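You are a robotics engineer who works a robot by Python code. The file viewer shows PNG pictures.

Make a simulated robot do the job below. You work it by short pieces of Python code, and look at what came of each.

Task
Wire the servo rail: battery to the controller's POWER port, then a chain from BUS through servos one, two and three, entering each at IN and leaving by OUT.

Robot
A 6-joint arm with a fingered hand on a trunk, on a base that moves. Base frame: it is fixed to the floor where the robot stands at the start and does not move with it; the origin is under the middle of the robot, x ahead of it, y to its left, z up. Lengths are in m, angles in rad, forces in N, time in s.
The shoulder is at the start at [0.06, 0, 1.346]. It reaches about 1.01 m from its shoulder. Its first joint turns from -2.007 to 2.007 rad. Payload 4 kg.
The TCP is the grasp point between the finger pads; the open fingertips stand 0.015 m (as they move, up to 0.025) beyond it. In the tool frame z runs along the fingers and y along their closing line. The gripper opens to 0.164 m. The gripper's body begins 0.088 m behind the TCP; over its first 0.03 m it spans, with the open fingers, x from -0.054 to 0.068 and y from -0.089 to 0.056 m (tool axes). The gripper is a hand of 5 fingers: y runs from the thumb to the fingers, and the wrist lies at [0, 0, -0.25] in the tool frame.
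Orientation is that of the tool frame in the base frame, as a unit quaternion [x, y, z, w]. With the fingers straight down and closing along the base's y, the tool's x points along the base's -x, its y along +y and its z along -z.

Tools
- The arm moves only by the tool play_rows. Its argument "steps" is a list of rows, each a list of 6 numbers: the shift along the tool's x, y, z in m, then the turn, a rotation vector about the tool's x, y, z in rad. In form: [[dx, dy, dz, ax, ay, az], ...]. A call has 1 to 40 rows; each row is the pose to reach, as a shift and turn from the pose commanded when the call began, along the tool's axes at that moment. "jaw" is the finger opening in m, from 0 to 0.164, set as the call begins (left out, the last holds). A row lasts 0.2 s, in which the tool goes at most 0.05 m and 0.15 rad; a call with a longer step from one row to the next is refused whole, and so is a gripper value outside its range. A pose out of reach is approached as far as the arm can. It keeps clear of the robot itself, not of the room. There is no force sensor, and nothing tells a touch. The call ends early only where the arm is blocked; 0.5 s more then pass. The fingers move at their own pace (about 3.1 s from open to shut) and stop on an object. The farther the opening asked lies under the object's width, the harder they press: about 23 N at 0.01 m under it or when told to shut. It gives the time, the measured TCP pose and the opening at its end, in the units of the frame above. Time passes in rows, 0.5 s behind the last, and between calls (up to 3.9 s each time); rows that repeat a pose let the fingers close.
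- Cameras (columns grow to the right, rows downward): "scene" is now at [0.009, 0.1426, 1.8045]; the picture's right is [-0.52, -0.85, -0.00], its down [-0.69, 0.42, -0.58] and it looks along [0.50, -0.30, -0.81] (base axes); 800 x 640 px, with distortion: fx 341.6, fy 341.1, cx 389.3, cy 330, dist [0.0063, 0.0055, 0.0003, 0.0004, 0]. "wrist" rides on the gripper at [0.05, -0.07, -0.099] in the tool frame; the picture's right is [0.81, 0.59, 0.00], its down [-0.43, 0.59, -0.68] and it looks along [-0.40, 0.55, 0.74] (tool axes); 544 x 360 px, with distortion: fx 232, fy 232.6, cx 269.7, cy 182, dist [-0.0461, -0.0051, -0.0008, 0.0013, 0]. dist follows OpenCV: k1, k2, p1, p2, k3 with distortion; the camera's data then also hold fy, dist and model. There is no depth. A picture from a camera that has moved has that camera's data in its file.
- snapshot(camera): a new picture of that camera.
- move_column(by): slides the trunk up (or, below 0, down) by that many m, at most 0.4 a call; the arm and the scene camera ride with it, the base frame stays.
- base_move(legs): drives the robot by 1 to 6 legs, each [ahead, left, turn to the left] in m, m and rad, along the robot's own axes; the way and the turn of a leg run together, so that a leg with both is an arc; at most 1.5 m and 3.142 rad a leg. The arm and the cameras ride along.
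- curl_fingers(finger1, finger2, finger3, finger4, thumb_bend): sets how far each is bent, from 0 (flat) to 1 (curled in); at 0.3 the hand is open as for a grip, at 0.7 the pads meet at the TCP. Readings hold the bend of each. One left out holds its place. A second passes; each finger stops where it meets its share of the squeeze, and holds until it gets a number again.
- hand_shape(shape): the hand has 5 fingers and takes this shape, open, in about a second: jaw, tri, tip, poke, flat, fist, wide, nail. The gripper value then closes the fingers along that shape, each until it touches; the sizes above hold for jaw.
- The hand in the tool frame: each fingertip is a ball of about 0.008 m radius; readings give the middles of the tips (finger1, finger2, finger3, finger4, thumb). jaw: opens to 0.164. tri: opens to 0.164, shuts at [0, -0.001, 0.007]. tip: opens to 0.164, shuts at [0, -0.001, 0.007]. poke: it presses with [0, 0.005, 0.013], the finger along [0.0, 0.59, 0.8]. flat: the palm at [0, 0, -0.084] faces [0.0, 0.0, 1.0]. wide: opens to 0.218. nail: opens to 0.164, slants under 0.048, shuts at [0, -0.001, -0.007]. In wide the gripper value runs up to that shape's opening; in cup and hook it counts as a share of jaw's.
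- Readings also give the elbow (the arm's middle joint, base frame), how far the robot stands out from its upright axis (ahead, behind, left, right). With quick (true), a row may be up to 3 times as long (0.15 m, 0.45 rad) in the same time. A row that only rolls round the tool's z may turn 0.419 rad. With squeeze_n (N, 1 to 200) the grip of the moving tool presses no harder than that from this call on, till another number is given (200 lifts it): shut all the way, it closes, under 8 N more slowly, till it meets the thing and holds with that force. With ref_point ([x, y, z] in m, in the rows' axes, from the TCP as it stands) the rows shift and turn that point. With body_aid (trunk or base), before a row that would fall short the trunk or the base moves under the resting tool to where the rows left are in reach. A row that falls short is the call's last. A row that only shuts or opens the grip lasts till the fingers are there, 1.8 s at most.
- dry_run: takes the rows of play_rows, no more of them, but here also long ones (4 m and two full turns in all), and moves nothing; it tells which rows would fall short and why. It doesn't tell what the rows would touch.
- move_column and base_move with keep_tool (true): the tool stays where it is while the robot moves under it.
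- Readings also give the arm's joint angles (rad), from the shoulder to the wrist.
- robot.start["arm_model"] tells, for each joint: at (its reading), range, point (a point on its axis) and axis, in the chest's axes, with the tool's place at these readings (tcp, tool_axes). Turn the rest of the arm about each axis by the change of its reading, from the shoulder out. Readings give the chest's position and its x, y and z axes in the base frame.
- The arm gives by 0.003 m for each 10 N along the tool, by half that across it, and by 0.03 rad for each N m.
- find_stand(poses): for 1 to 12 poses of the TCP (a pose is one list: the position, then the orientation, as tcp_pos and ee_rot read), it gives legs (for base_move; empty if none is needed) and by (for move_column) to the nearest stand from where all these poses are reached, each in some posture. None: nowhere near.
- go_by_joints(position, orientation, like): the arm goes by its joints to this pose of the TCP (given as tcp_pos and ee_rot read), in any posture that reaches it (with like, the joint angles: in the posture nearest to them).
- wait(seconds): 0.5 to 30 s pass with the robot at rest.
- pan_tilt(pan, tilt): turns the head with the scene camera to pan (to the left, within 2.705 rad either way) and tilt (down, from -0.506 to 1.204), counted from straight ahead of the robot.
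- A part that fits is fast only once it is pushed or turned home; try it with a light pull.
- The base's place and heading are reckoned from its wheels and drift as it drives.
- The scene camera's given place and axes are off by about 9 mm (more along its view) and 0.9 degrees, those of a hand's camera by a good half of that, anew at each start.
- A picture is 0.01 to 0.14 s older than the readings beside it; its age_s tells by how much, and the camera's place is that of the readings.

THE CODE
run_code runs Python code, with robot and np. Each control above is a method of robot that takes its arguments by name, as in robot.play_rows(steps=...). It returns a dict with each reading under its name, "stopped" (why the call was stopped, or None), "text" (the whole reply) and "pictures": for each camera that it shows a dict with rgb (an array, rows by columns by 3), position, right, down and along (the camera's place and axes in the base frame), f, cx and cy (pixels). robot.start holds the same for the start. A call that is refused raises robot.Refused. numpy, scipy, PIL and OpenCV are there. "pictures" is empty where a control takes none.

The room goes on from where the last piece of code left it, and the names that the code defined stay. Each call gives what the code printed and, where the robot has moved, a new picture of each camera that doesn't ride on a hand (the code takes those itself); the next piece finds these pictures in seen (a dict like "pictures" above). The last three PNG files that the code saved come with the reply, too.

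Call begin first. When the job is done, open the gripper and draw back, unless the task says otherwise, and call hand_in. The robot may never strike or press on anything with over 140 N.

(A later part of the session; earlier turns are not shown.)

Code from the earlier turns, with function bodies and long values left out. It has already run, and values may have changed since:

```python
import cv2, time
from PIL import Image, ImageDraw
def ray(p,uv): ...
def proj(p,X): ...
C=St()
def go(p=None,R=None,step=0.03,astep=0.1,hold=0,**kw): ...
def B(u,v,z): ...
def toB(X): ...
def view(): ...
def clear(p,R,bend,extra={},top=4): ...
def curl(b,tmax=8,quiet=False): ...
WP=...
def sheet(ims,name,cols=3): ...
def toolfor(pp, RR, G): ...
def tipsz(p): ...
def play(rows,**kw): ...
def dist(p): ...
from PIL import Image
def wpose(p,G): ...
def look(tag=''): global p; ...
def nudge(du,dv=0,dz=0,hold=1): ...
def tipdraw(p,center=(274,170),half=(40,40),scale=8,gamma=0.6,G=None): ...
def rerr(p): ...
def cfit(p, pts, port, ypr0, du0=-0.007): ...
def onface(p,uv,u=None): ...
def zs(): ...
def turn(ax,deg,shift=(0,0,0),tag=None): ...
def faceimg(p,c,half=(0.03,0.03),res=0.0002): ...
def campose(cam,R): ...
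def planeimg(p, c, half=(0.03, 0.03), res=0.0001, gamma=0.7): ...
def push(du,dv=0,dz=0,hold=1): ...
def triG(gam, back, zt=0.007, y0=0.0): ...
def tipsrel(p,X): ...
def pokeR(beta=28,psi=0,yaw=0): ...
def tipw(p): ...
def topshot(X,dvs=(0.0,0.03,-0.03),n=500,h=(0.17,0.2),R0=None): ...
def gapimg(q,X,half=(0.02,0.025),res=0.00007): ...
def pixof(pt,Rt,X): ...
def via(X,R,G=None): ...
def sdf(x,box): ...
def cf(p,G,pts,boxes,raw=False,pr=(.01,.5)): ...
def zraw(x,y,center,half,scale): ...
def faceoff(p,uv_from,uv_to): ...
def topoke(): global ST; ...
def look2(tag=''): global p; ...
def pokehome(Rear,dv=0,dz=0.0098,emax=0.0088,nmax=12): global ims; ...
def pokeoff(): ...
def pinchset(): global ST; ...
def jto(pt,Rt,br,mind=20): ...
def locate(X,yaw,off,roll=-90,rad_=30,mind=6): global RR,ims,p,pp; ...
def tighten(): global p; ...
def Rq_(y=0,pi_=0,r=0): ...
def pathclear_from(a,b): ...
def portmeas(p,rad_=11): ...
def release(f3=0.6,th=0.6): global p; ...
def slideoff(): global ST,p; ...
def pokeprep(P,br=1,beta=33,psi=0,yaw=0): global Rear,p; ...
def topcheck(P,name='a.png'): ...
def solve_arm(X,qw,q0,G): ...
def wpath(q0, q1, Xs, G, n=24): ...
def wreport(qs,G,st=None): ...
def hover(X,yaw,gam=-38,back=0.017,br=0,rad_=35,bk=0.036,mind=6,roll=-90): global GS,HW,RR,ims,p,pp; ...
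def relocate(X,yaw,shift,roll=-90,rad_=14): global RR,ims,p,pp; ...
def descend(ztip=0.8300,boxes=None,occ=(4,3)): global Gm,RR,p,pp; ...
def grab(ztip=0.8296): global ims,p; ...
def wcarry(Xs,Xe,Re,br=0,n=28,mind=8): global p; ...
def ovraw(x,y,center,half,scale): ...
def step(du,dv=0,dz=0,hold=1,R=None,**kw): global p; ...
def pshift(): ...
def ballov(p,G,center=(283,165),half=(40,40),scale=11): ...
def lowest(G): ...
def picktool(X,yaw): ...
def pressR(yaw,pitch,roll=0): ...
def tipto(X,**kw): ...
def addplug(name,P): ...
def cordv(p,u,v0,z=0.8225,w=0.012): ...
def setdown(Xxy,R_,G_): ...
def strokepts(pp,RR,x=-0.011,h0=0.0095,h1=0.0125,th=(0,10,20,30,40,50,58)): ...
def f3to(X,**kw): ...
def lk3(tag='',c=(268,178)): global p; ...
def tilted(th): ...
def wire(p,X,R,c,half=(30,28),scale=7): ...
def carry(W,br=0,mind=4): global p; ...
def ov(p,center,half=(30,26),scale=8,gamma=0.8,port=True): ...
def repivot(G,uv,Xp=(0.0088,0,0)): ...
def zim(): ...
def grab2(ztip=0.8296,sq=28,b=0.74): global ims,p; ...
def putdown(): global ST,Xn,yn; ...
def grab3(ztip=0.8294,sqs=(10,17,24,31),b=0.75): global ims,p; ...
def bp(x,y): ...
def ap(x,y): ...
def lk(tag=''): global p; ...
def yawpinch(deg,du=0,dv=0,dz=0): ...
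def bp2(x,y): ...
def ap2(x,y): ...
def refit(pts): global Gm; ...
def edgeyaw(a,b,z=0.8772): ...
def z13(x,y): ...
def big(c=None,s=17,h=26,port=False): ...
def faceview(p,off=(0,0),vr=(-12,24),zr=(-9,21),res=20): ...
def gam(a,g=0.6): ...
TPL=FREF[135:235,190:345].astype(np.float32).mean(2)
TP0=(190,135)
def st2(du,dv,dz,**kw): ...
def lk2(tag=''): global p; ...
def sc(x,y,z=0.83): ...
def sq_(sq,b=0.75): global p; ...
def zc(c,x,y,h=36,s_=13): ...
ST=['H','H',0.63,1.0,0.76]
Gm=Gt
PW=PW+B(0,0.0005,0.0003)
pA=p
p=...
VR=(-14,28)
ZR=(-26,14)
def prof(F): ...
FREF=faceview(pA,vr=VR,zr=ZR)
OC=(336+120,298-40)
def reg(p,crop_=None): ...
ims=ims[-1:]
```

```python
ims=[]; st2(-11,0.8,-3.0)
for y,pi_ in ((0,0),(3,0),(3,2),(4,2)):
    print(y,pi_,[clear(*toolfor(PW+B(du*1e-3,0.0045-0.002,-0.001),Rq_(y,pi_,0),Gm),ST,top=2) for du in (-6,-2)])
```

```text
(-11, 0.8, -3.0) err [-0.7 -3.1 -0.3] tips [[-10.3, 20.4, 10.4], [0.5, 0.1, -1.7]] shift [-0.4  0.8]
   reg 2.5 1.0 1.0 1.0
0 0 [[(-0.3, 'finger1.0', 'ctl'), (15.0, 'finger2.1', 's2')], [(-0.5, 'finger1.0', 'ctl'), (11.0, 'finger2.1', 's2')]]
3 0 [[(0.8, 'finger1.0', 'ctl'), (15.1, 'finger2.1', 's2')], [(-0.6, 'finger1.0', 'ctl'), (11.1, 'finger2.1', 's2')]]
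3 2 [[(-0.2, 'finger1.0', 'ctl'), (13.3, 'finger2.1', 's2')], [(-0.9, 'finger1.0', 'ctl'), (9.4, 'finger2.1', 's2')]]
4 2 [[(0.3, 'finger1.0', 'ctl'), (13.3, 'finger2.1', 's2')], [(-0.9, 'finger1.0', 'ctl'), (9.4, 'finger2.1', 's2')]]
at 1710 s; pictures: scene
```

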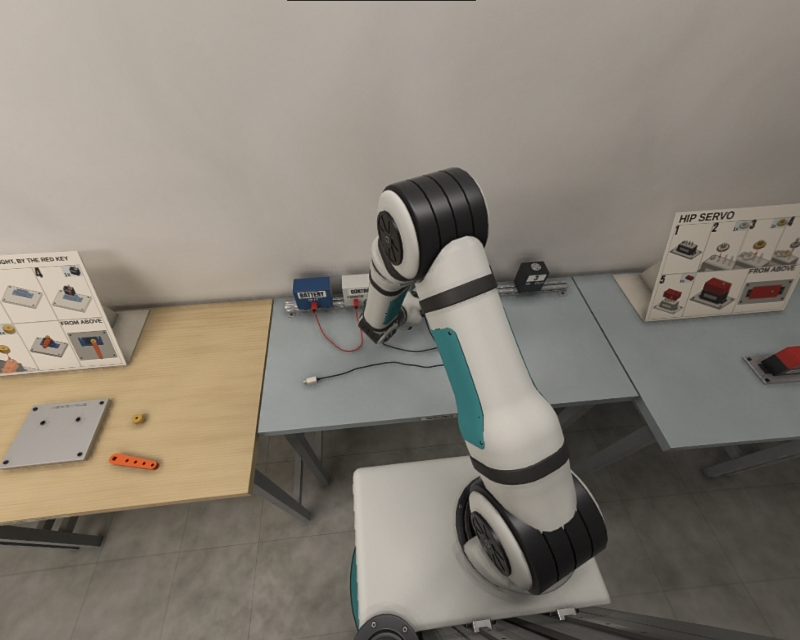

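```python
ims=[]
W=[(PW+B(-0.035,0,0),Rq_(3,0,0)),(B(0.735,-0.15,0.85),Rq_(8,0,-1)),(B(0.73,-0.15,0.834),Rq_(8,0,-2))]
carry(W,br=1)
print(lowest(Gm), tipsz(p)); sheet(ims,'a.png',3)
Image.fromarray(p['rgb']).resize((1088,720),Image.LANCZOS).save('w.png')
```

```text
start [-0.34  0.8   0.    2.03  1.21 -0.83  0.41] end [-0.37  0.83  0.    2.26  0.93 -0.96  0.68] margins [1.58 1.07 0.3  1.65 0.45 2.32] min|q6| 0.83
[(2.6, 'finger1.0', 'ctl'), (19.4, 'thumb_bend.1', 'bench'), (2.7, 'thumb_bend.0', 'bench')]
carry [[-0.0103, 0.0204, 0.0104], [0.0005, 0.0001, -0.0017]]
carry [[-0.0103, 0.0204, 0.0104], [0.0005, 0.0001, -0.0017]]
Traceback (most recent call last):
  File "code387", line 3, in <module>
    carry(W,br=1)
    ~~~~~^^^^^^^^
  File "code287", line 6, in carry
    sgo(pt,Rt,step=0.012,astep=0.06,mind=mind,hold=1); p=view(); ims.append(np.array(Image.fromarray(zz(p,center=(283,165),half=(40,40),scale=4,gamma=0.8)).rotate(180))); print('carry',p['tips'][[2,4]].tolist())
    ~~~^^^^^^^^^^^^^^^^^^^^^^^^^^^^^^^^^^^^^^^^^^^^^^
  File "code53", line 12, in sgo
    w_=pathclear([(p,R)],st,extra,skip); assert w_[0]>=mind,('too near',w_)
                                                ^^^^^^^^^^^
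AssertionError: ('too near', (2.7, 'thumb_bend.0', 'bench'))
at 1712 s; pictures: scene
```

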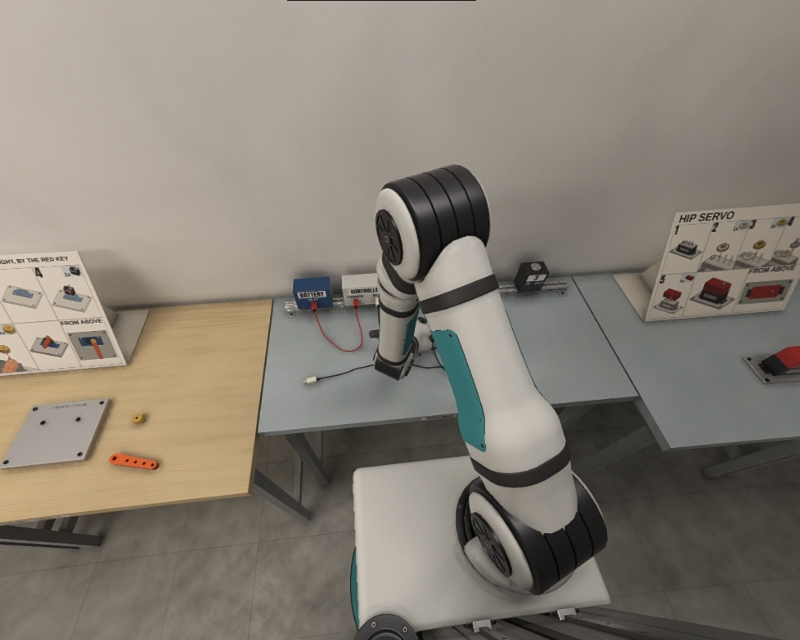

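```python
for r_ in (6,10,14): print(r_,clear(*toolfor(B(0.73,-0.15,0.8283),Rq_(8,0,r_),Gm),ST,top=4))
ims=[]; carry([(B(0.73,-0.15,0.836),Rq_(8,0,12))],br=1,mind=2)
print(lowest(Gm), tipsz(p))
Image.fromarray(p['rgb']).resize((1088,720),Image.LANCZOS).save('w.png')
```

```text
6 [(0.4, 'finger3.2', 'bench'), (1.5, 'thumb_bend.1', 'bench'), (3.8, 'finger4.0', 'bench'), (23.4, 'palm', 'bench')]
10 [(-0.4, 'finger3.2', 'bench'), (3.7, 'thumb_bend.1', 'bench'), (5.7, 'finger4.0', 'bench'), (27.9, 'palm', 'bench')]
14 [(-1.2, 'finger3.2', 'bench'), (5.9, 'thumb_bend.1', 'bench'), (7.7, 'finger4.0', 'bench'), (32.2, 'palm', 'bench')]
start [-0.36  0.78  0.    2.27  0.93 -0.92  0.65] end [-0.26  0.73  0.    2.32  0.69 -0.78  0.9 ] margins [1.6  1.04 0.25 1.93 0.49 2.1 ] min|q6| 0.78
[(6.9, 'finger3.2', 'bench')]
carry [[-0.0103, 0.0204, 0.0104], [0.0005, 0.0001, -0.0017]]
0.8283737792812418 [0.8355 0.8415]
at 1714 s; pictures: scene, w.png
```

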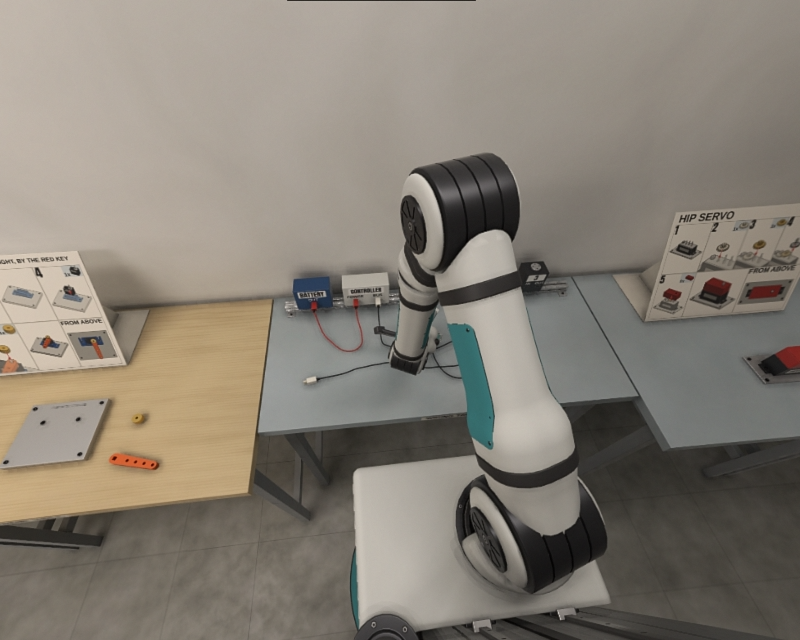

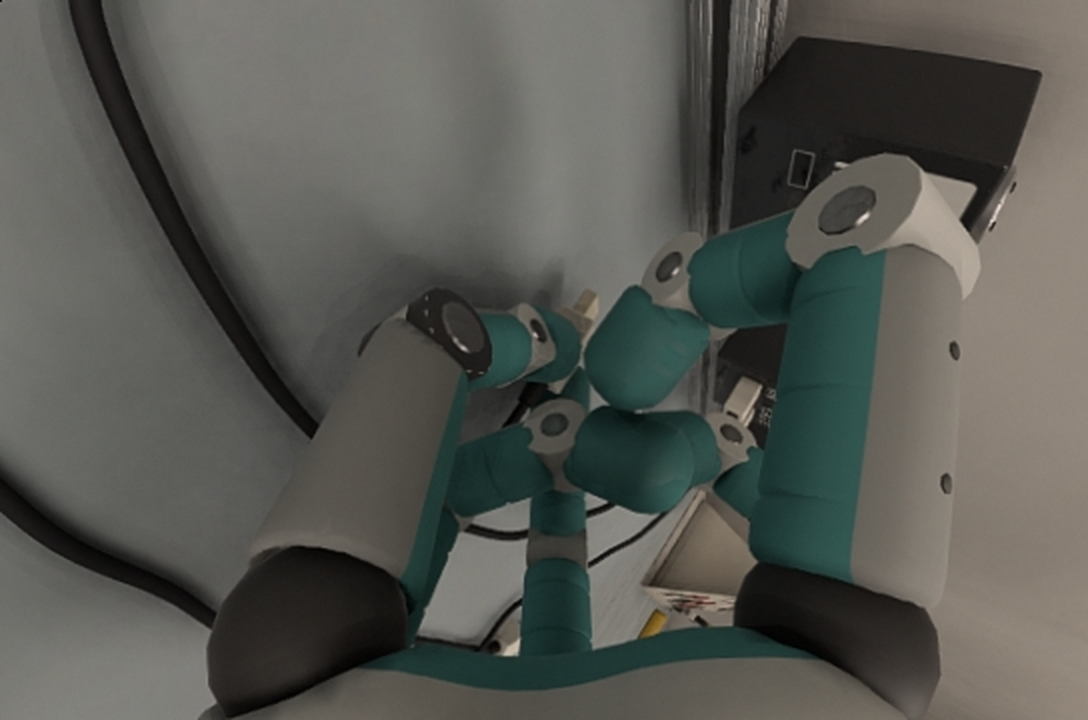

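```python
go(C.p+[0,0,-0.0063],step=0.003,hold=1); Xn=C.p+C.R.apply(Gm[0]); Xn[2]=0.827
play([(C.p,C.R)]*3,squeeze_n=12); go(C.p+[0,0,0.001]); curl([None,None,0.56,None,0.64],quiet=True); ST=['H','H',0.6,1.0,0.66]
go(C.p+B(0,0.0,0.024),step=0.006); curl([None,None,0.6,None,0.66])
DY=6; hover(Xn,3,gam=-40,back=0.0155,br=1,roll=0,rad_=40)
```

```text
t 1722.9 bend [0.75, 0.75, 0.6, 1.0, 0.67] tips [[0.0267, -0.0092, -0.0316], [0.0158, 0.0214, -0.032], [-0.0165, 0.0238, 0.0055], [0.0199, 0.0061, -0.0471], [0.0003, -0.0121, 0.0029]]
eps 9.6 rA 0.0164
fit n 89 rms px 0.33 sd [0.185  0.0993 7.4111]
score 0.79
plug at [ 0.7289 -0.1496  0.827 ] yaw,pitch,roll [-7.  0.  0.]
at 1724 s; pictures: scene, w.png, a.png
```

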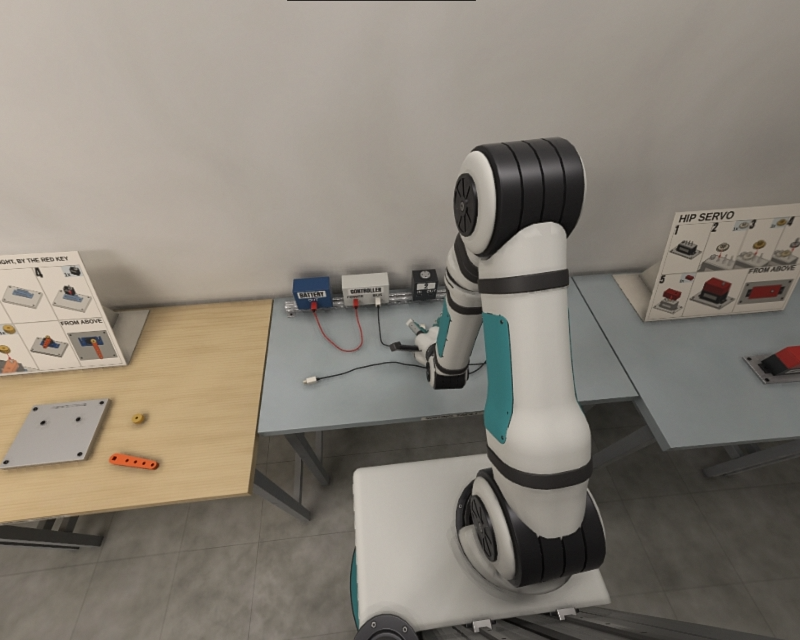

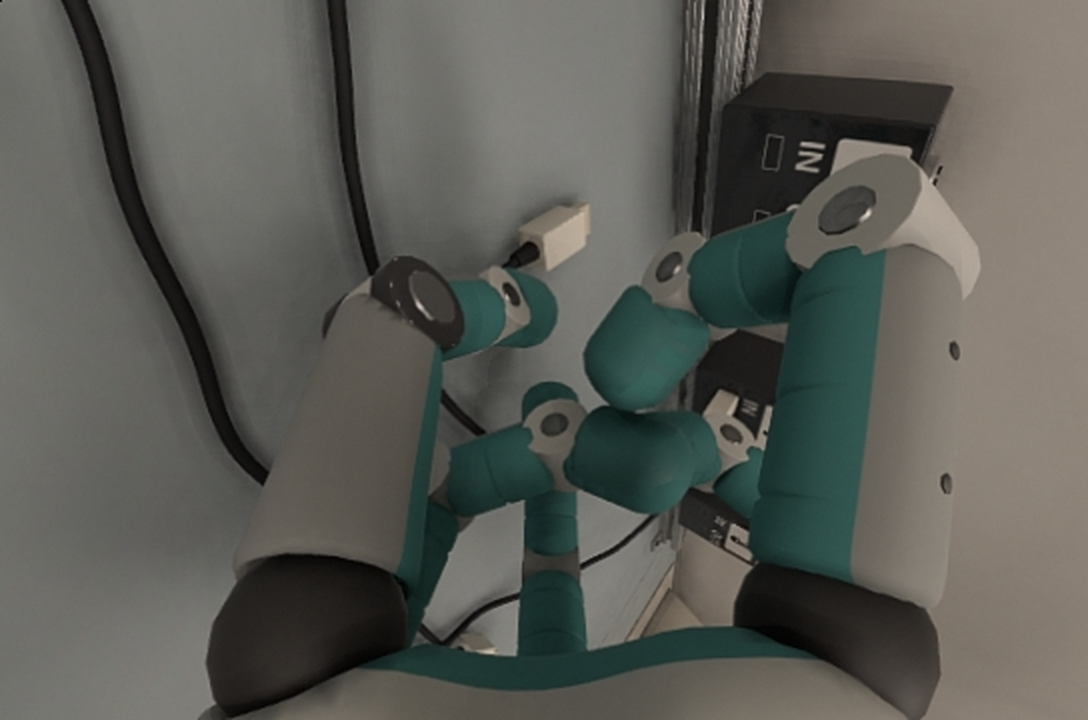

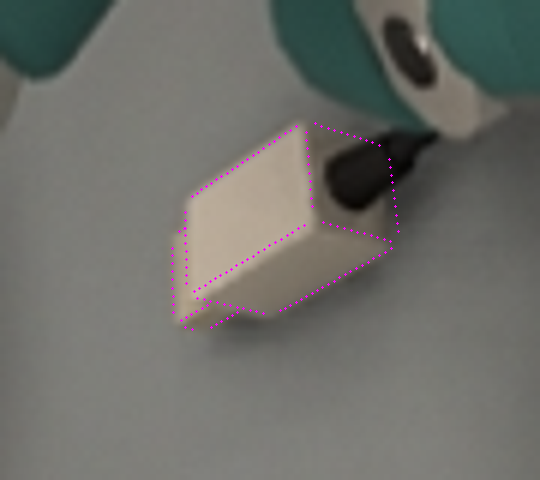

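```python
grab3(0.8292,sqs=(10,17,24),b=0.75)
Image.fromarray(ov(p,(280,162),(36,36),13,gamma=0.9,port=False)).save('a.png')
```

```text
sync [ 0.9 -0.2  1. ] fits [[0.7295, -0.1505, 0.827], [0.7273, -0.1486, 0.827], [0.7298, -0.1482, 0.827]]
plug at [ 0.7289 -0.1492  0.827 ] yaw,pitch,roll [-7.1  0.   0. ]
low t 1727.5 err [-0.7  0.1  1. ] bend [0.75, 0.75, 0.6, 1.0, 0.67] [-0.0165, 0.0238, 0.0055] [0.0003, -0.0121, 0.0029]
tips z [0.8309 0.8307]
[[-17.8, -23.8, 2.7], [-17.0, 15.9, 2.4]]
10 [0.75, 0.75, 0.66, 1.0, 0.66] [[-8.7, 13.7, 7.6], [0.4, -12.6, 1.9]] 28.4
17 [0.75, 0.75, 0.66, 1.0, 0.66] [[-6.2, 13.8, 7.7], [-0.3, -8.6, 0.9]] 24.1
24 [0.75, 0.75, 0.66, 1.0, 0.67] [[-5.0, 15.9, 7.3], [0.8, -8.2, 1.6]] 25.4
lifted [0.75, 0.75, 0.65, 1.0, 0.67] [[-6.4, 15.8, 7.8], [0.0, -6.9, -0.1]] 24.872876793808956
at 1738 s; pictures: scene, b.png, a.png
```

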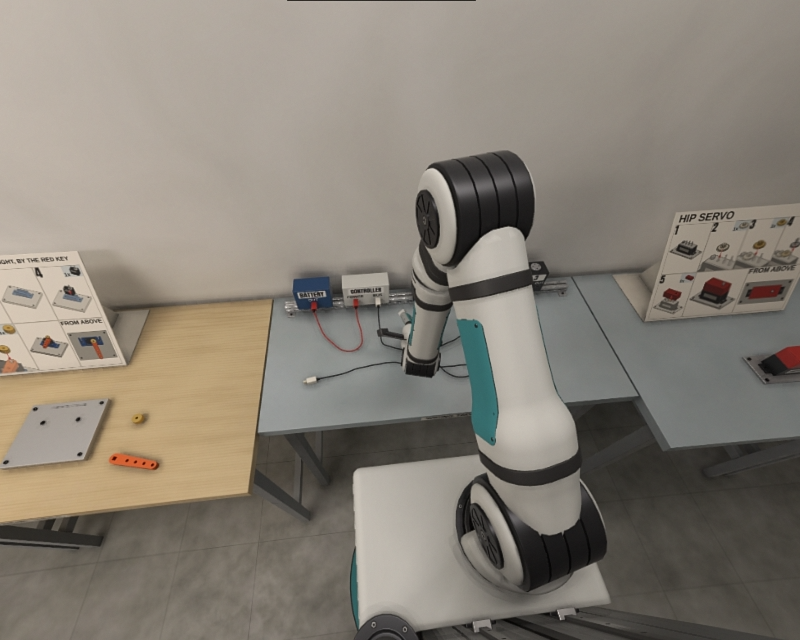

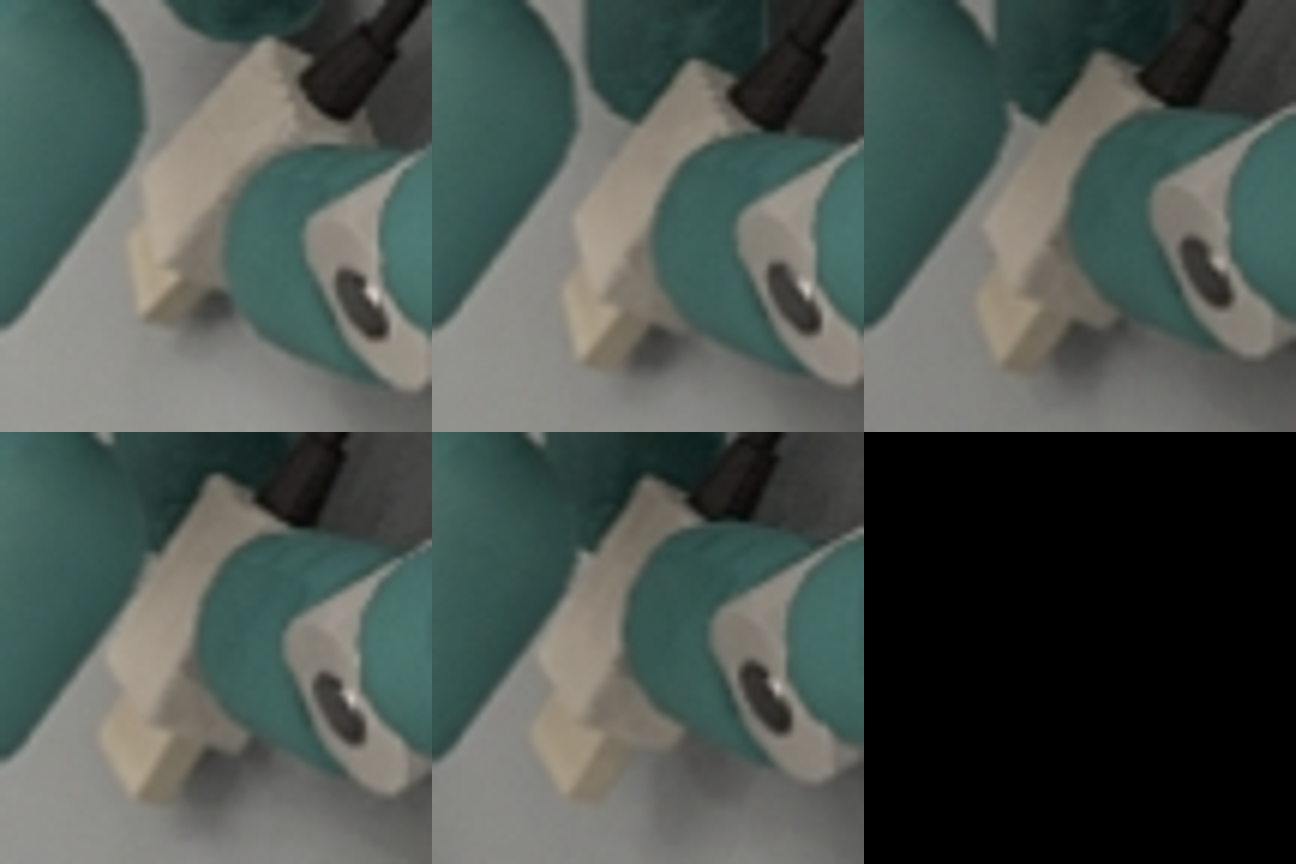

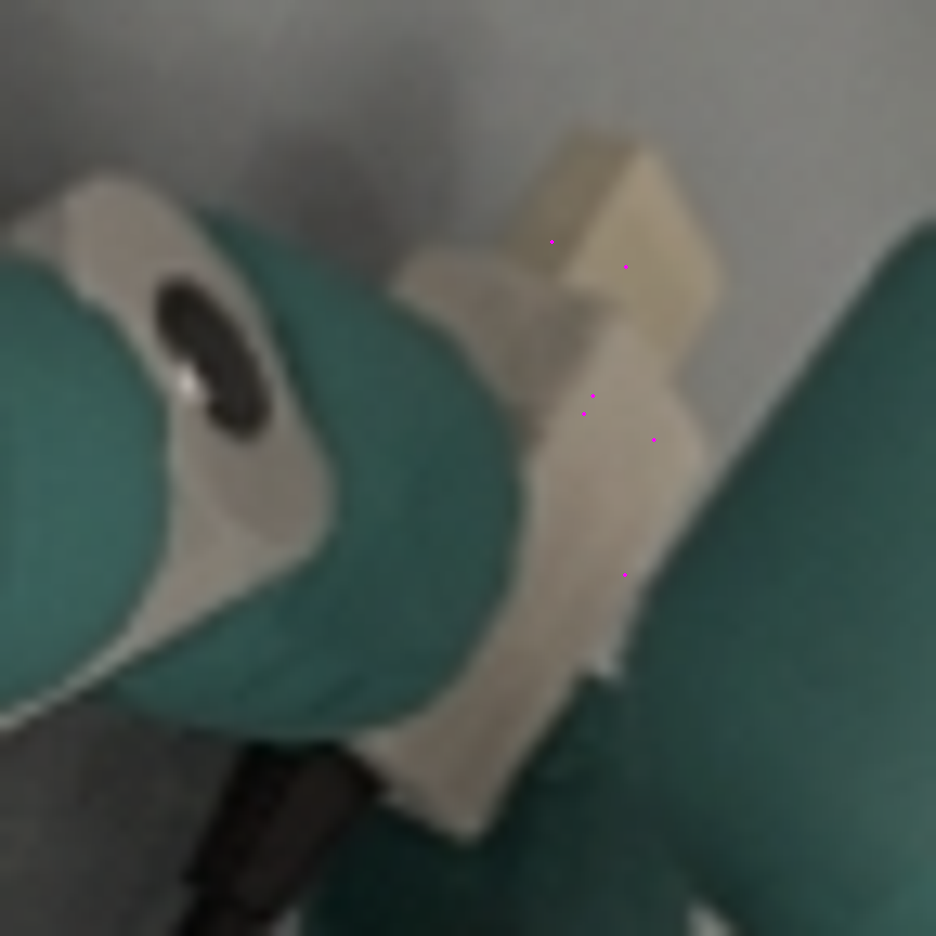

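```python
pts=[((0,-0.0061,0.0065),(715,462)),((0,0.0061,0.0065),(622,300)),((0,0.0061,-0.0065),(420,243)),((0.0088,-0.0059,0.0023),(730,280)),((0.0088,0.0059,0.0023),(645,138)),((0.0088,0.0059,-0.0023),(578,125)),((-0.0238,-0.0061,0.0065),(478,845)),((0,0.0059,0.0023),(560,278)),((-0.0318,0,0),(228,905))]
Gm=cf(p,Gm,[(X,z13(*c)) for X,c in pts],WP,raw=True); ST=['H','H',0.65,1.0,0.69]
ballov(p,Gm).save('a.png')
print(edgeyaw(z13(478,845),z13(715,462),z=((p['pt']+p['pm'])/2+C.R.apply(Gm[0]+Gm[1]@[-.012,-.006,.0065]))[2]))
print([clear(*toolfor(PW+B(du*1e-3,0.002,-0.001),Rq_(0,0,0),Gm),ST,top=3) for du in (-6,-2)]); print(Gm[1].round(2))
```

```text
res [ 0.1 -1.4  0.3  0.1 -0.3  0.2  0.2  0.2  0.2  0.1 -0.4 -0.2 -0.2  0.1 -0.2  0.6  0.3 -1.3] sdf [np.float64(6.3), np.float64(6.1)] sd [0.2 0.3 0.5] [1.2 1.1 1.1]
  tip [14.3  1.2 26. ] ypr [10.4  1.1 -5.6] [[-19.6, -12.4, 1.2], [-19.0, 12.2, 4.6]]
(array([ 0.7113, -0.1563,  0.8433]), array([ 0.7338, -0.152 ,  0.8433]), np.float64(10.8), np.float64(22.9))
[[(12.0, 'finger1.1', 's2'), (14.1, 'thumb_bend.2', 's2'), (20.3, 'finger2.1', 's2')], [(9.8, 'finger1.1', 's2'), (10.1, 'thumb_bend.2', 's2'), (16.3, 'finger2.1', 's2')]]
[[ 0.69  0.15  0.71]
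 [-0.08 -0.96  0.28]
 [ 0.72 -0.25 -0.65]]
at 1738 s; pictures: a.png
```

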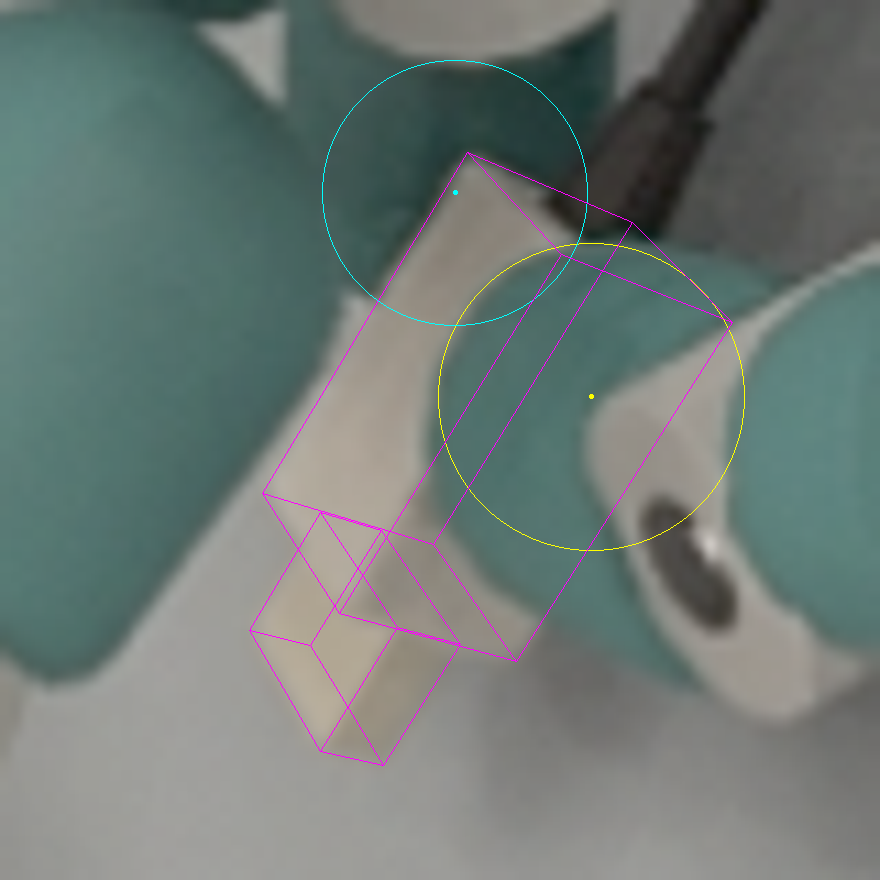

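```python
ims=[]; PW=B(0.8135,-0.150,0.8703); RI=Rq_(0,0,0)
carry([(B(0.74,-0.15,0.86),Rq_(4,0,-2)),(PW+B(-0.035,0,0.002),RI),(PW+B(-0.018,0,0),RI)],br=1)
p=view(); pref=p; pA=p; SHP=np.array([0,0.0061,0.0]); CEN=(290,138)
Image.fromarray(gam(faceview(pA,vr=VR,zr=(-26,20)))).save('a.png')
Image.fromarray(ov(p,(285,145),(40,40),11,gamma=0.6,port=True)).save('b.png')
print(toB(ray(p,proj(p,PW))[1]).round(2), toB((p['pt']+p['pm'])/2-C.p)*1e3)
```

```text
start [-0.2   0.73  0.    2.36  0.46 -0.83  1.04] end [-0.2   0.67  0.    2.19  0.71 -0.64  0.96] margins [1.74 0.96 0.21 2.15 0.58 1.94] min|q6| 0.64
[(6.9, 'thumb_bend.2', 'bench'), (30.2, 'thumb_bend.2', 'bench'), (20.2, 'finger1.1', 's2')]
carry [[-0.0064, 0.0158, 0.0078], [0.0, -0.0069, -0.0001]]
carry [[-0.0064, 0.0158, 0.0078], [0.0, -0.0069, -0.0001]]
carry [[-0.0064, 0.0158, 0.0078], [0.0, -0.0069, -0.0001]]
[ 0.45 -0.69 -0.56] [ 0.4872 -0.6173 -0.367 ]
at 1741 s; pictures: scene, a.png, b.png
```

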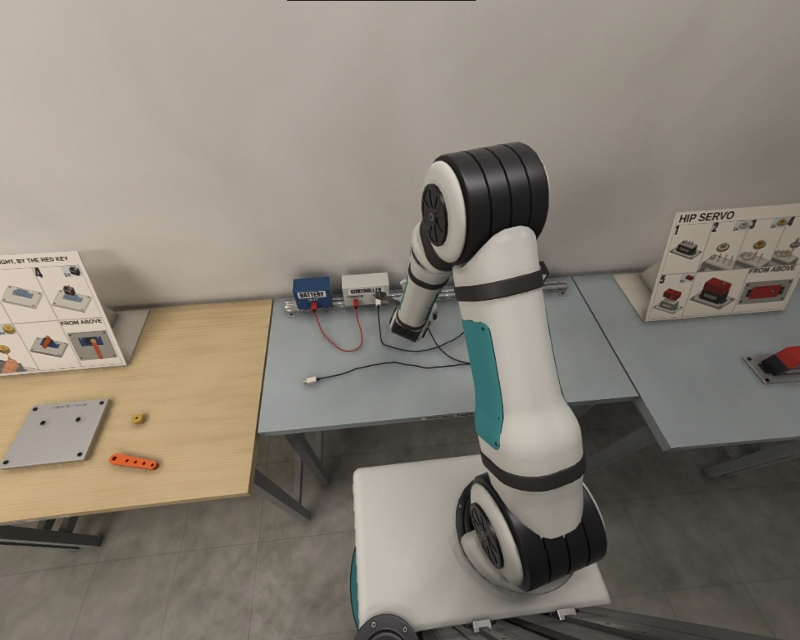

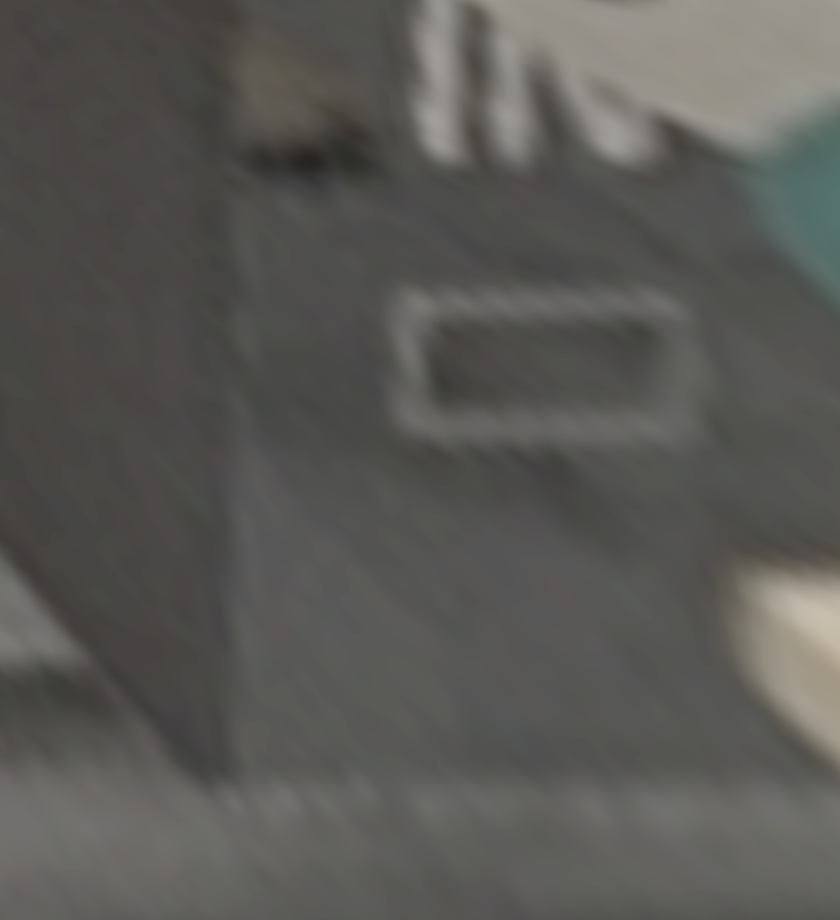

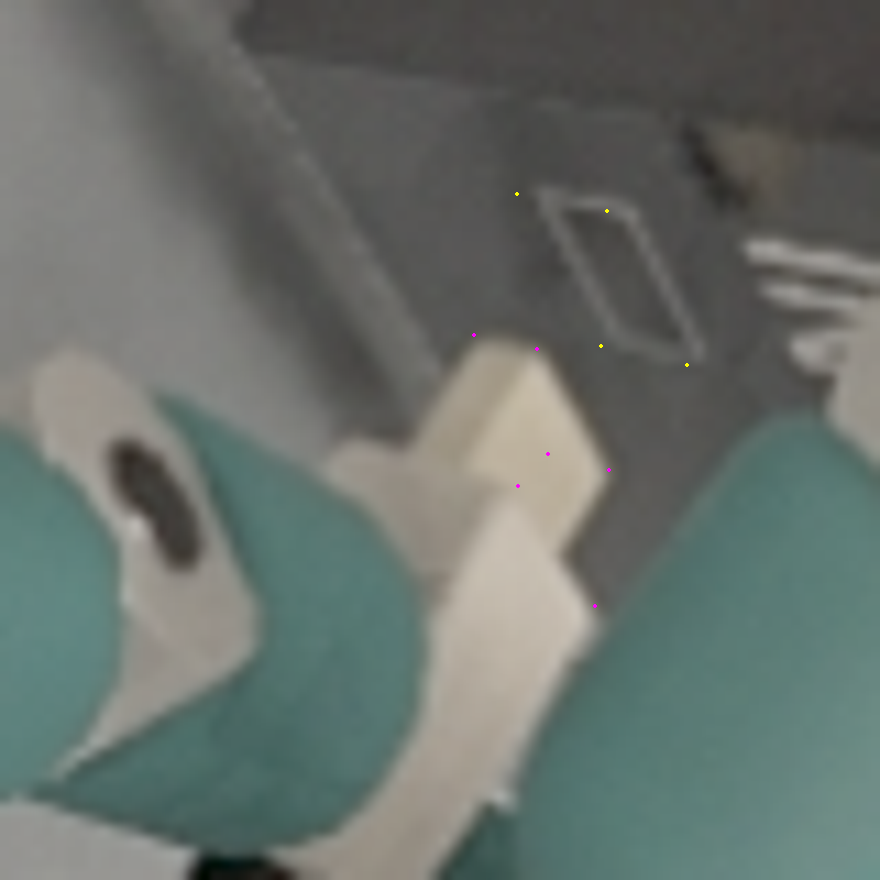

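```python
def setref(p,oc,box,vr,zr):
    global FREF,TPL,TP0,OC,VR,ZR
    VR,ZR,OC=vr,zr,oc; FREF=faceview(p,vr=vr,zr=zr); TP0=box[:2]; TPL=FREF[box[1]:box[3],box[0]:box[2]].astype(np.float32).mean(2)
def reg(p,sr=90,cr=(-210,-130,290,200)):
    F=faceview(p,vr=(VR[0]-5,VR[1]+5),zr=(ZR[0]-5,ZR[1]+5)).astype(np.float32).mean(2); h,w=TPL.shape; x0,y0=TP0[0]+100-sr,TP0[1]+100-sr
    cc=cv2.matchTemplate(F[y0:y0+h+2*sr,x0:x0+w+2*sr],TPL,cv2.TM_CCOEFF_NORMED); j,i=np.unravel_index(cc.argmax(),cc.shape)
    dx,dy=i-sr,j-sr; F=faceview(p,off=(-dx/20,-dy/20),vr=VR,zr=ZR); im=Image.fromarray(gam(F,0.65)); d=ImageDraw.Draw(im)
    for sx in (-1,1):
        for sy in (-1,1):
            x,y=OC[0]+sx*118,OC[1]+sy*46; d.line([x-sx*12,y,x,y,x,y-sy*12],fill=(255,255,0))
    print('   reg',dx/20,dy/20,round(float(cc.max()),2)); return np.array(im.crop((OC[0]+cr[0],OC[1]+cr[1],OC[0]+cr[2],OC[1]+cr[3])))
setref(pA,(544,365),(395,70,548,195),(-14,28),(-26,20))
ims=[]
for du in (-13,-11,-9.8,-8.8,-7.8,-6.8): st2(du,0.3,-1.5)
sheet(ims,'a.png',3)
```

```text
(-13, 0.3, -1.5) err [0.6 1.2 0.7] tips [[-6.4, 15.8, 7.8], [0.0, -6.9, -0.1]] shift [0.2 0.4]
   reg -1.95 -1.9 0.98
(-11, 0.3, -1.5) err [-0.3  1.5  1.4] tips [[-6.4, 15.8, 7.8], [0.0, -6.9, -0.1]] shift [ 0.8 -0.4]
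   reg -2.95 -2.05 0.95
(-9.8, 0.3, -1.5) err [-0.3  1.3  0.6] tips [[-6.4, 15.8, 7.8], [0.0, -6.9, -0.1]] shift [ 0.8 -0.2]
   reg -1.3 -1.2 0.92
(-8.8, 0.3, -1.5) err [-0.7  0.3 -0.3] tips [[-6.4, 15.8, 7.8], [0.0, -6.9, -0.1]] shift [0.2 0.4]
   reg -0.7 1.3 0.93
(-7.8, 0.3, -1.5) err [-0.1  0.8  0.5] tips [[-6.4, 15.8, 7.8], [0.0, -6.9, -0.1]] shift [0.4 0.4]
   reg -2.35 -0.95 0.92
(-6.8, 0.3, -1.5) err [-0.4  0.8  0.5] tips [[-6.4, 15.8, 7.8], [0.0, -6.9, -0.1]] shift [0.4 0.4]
   reg -0.75 -0.3 0.89
at 1745 s; pictures: scene, a.png
```

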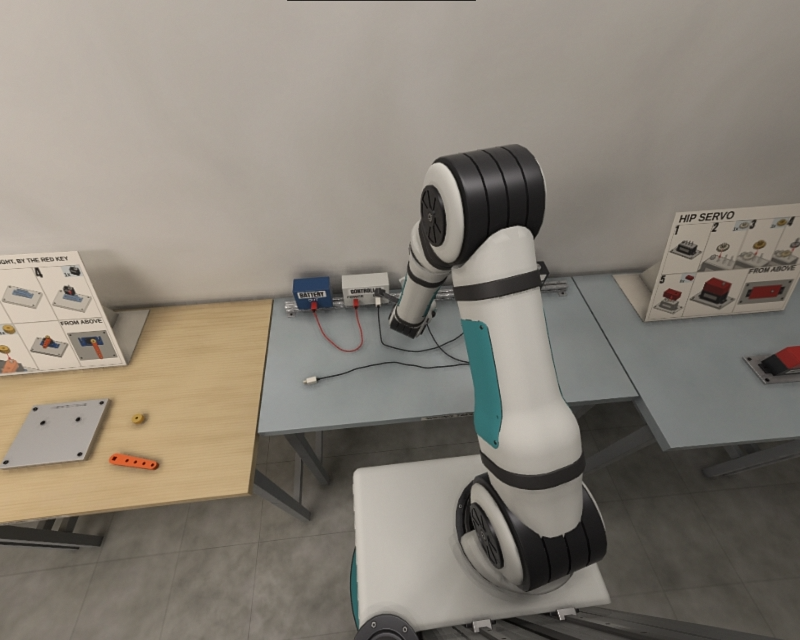

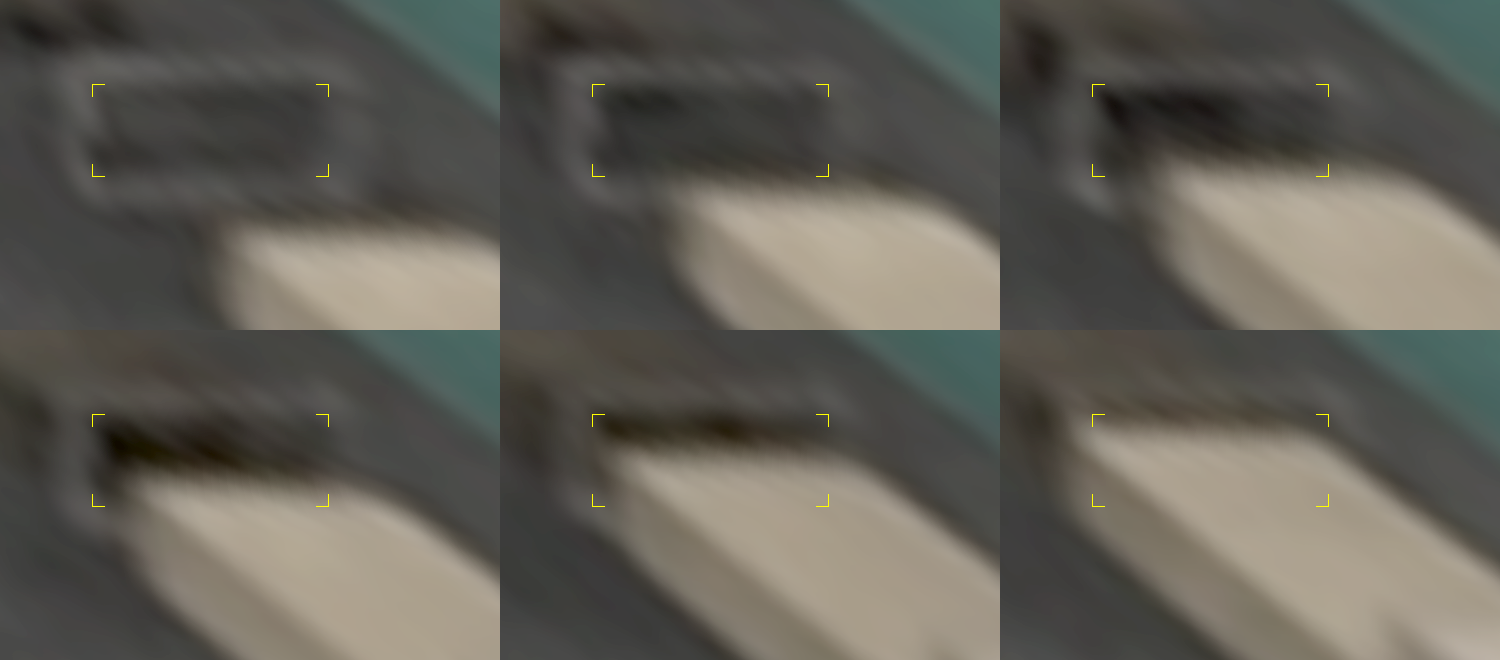

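```python
ims=ims[-1:]
for du in (-5.9,-5.0): st2(du,0.3,-1.5)
sheet(ims,'a.png',3)
```

```text
(-5.9, 0.3, -1.5) err [-0.7  0.7 -0.4] tips [[-5.4, 16.8, 8.1], [-0.4, -5.9, -1.2]] shift [1.8 1.2]
   reg -1.4 -0.9 0.83
(-5.0, 0.3, -1.5) err [-1.5  1.3 -0.7] tips [[-5.4, 16.8, 8.1], [-0.1, -6.1, 0.4]] shift [2.4 1.6]
   reg -0.55 0.5 0.8
at 1746 s; pictures: scene, a.png
```

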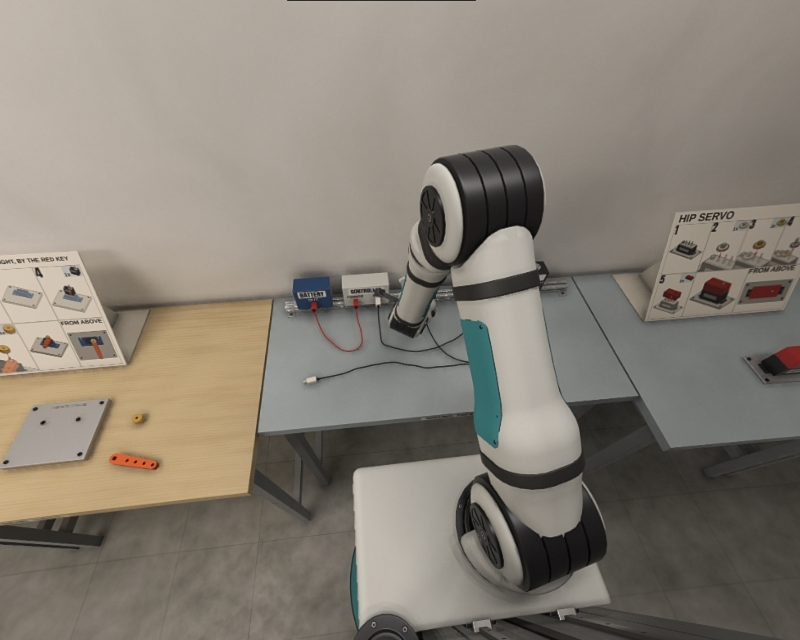

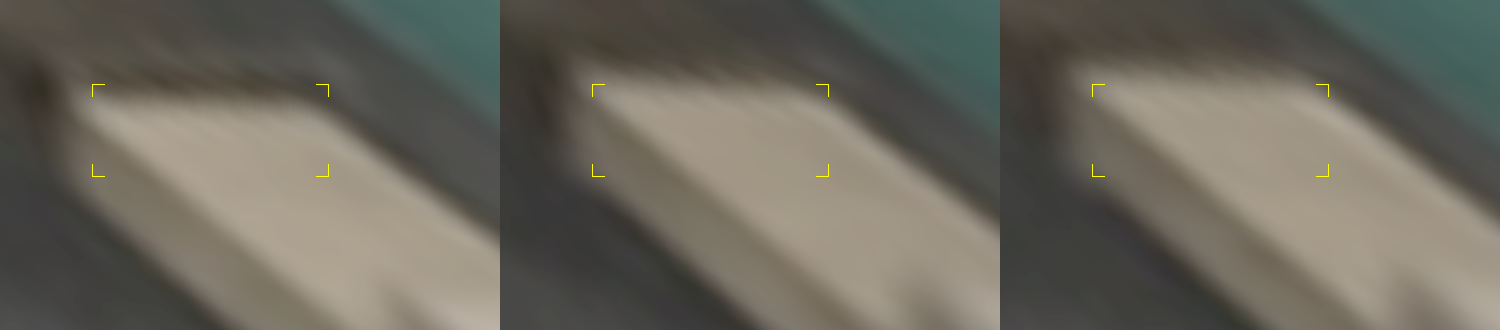

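```python
ims=[]
st2(-7.8,0.0,-1.3); st2(-7.0,-0.6,-1.2); st2(-6.2,-0.6,-1.2); st2(-5.4,-0.6,-1.2)
sheet(ims,'a.png',2)
```

```text
(-7.8, 0.0, -1.3) err [0.5 1.7 0.8] tips [[-5.8, 16.1, 8.2], [-0.2, -7.3, 0.3]] shift [1.2 0.8]
   reg 0.1 -0.35 0.88
(-7.0, -0.6, -1.2) err [-0.4  2.   0.3] tips [[-5.6, 17.0, 8.5], [-0.2, -6.3, -1.0]] shift [1.2 0.8]
   reg -2.85 0.55 0.89
(-6.2, -0.6, -1.2) err [-0.9  2.   0.1] tips [[-5.6, 17.0, 8.5], [0.6, -7.6, 0.1]] shift [1.2 0.8]
   reg -2.85 0.35 0.88
(-5.4, -0.6, -1.2) err [-0.5  1.7  0.3] tips [[-5.6, 17.0, 8.5], [-0.1, -6.1, -1.1]] shift [1.2 1.2]
   reg -1.6 -0.35 0.85
at 1748 s; pictures: scene, a.png
```

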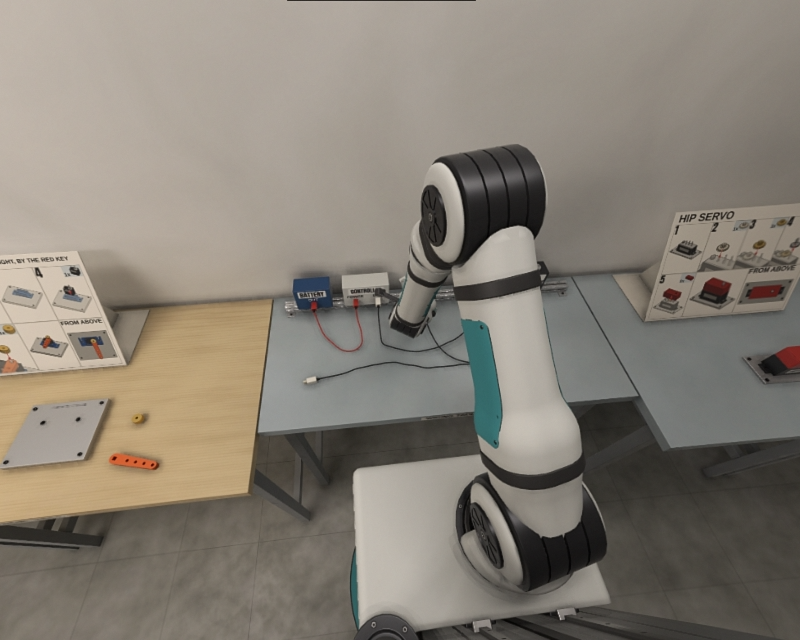

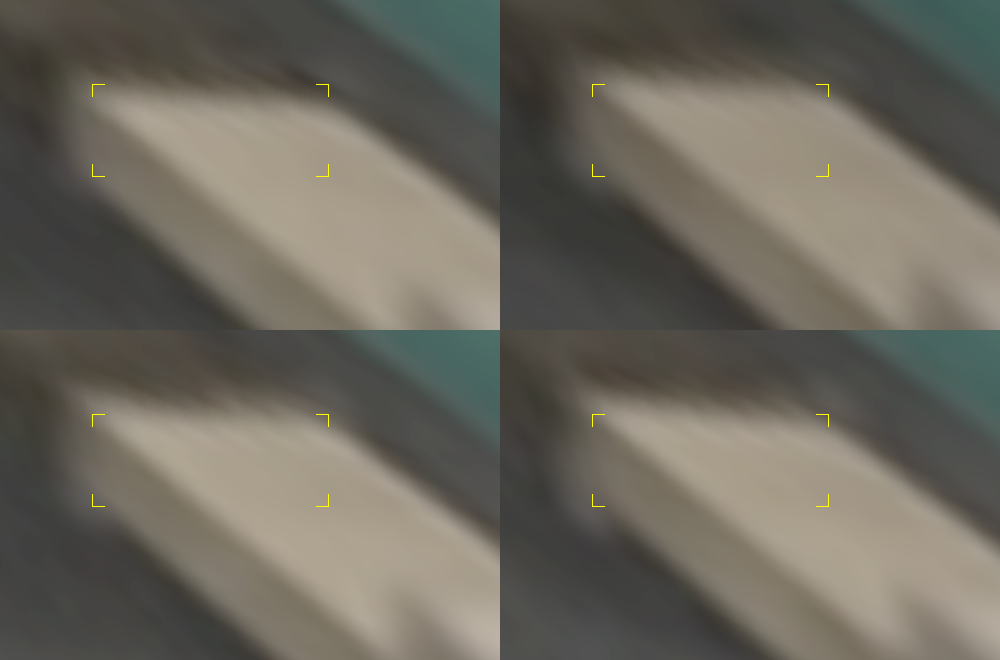

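```python
ims=[]
for du in (-4.4,-3.4,-2.4):
    st2(du,-0.6,-1.4)
    if np.abs(pshift()).max()>4: break
sheet(ims,'a.png',3)
Image.fromarray(ov(p,(280,155),(44,44),10,gamma=0.7,port=False)).save('b.png')
```

```text
(-4.4, -0.6, -1.4) err [-1.3  2.1 -0.6] tips [[-5.6, 17.0, 8.5], [-0.1, -6.1, -1.1]] shift [1.2 1.6]
   reg -2.1 0.45 0.83
(-3.4, -0.6, -1.4) err [-2.   2.1 -0.6] tips [[-5.6, 17.0, 8.5], [-0.4, -7.3, -0.4]] shift [1.  1.6]
   reg -2.25 0.25 0.84
(-2.4, -0.6, -1.4) err [-2.3  0.9 -0.2] tips [[-5.6, 17.0, 8.5], [-0.1, -5.4, -0.7]] shift [1.2 2. ]
   reg -0.35 0.1 0.79
at 1750 s; pictures: scene, a.png, b.png
```

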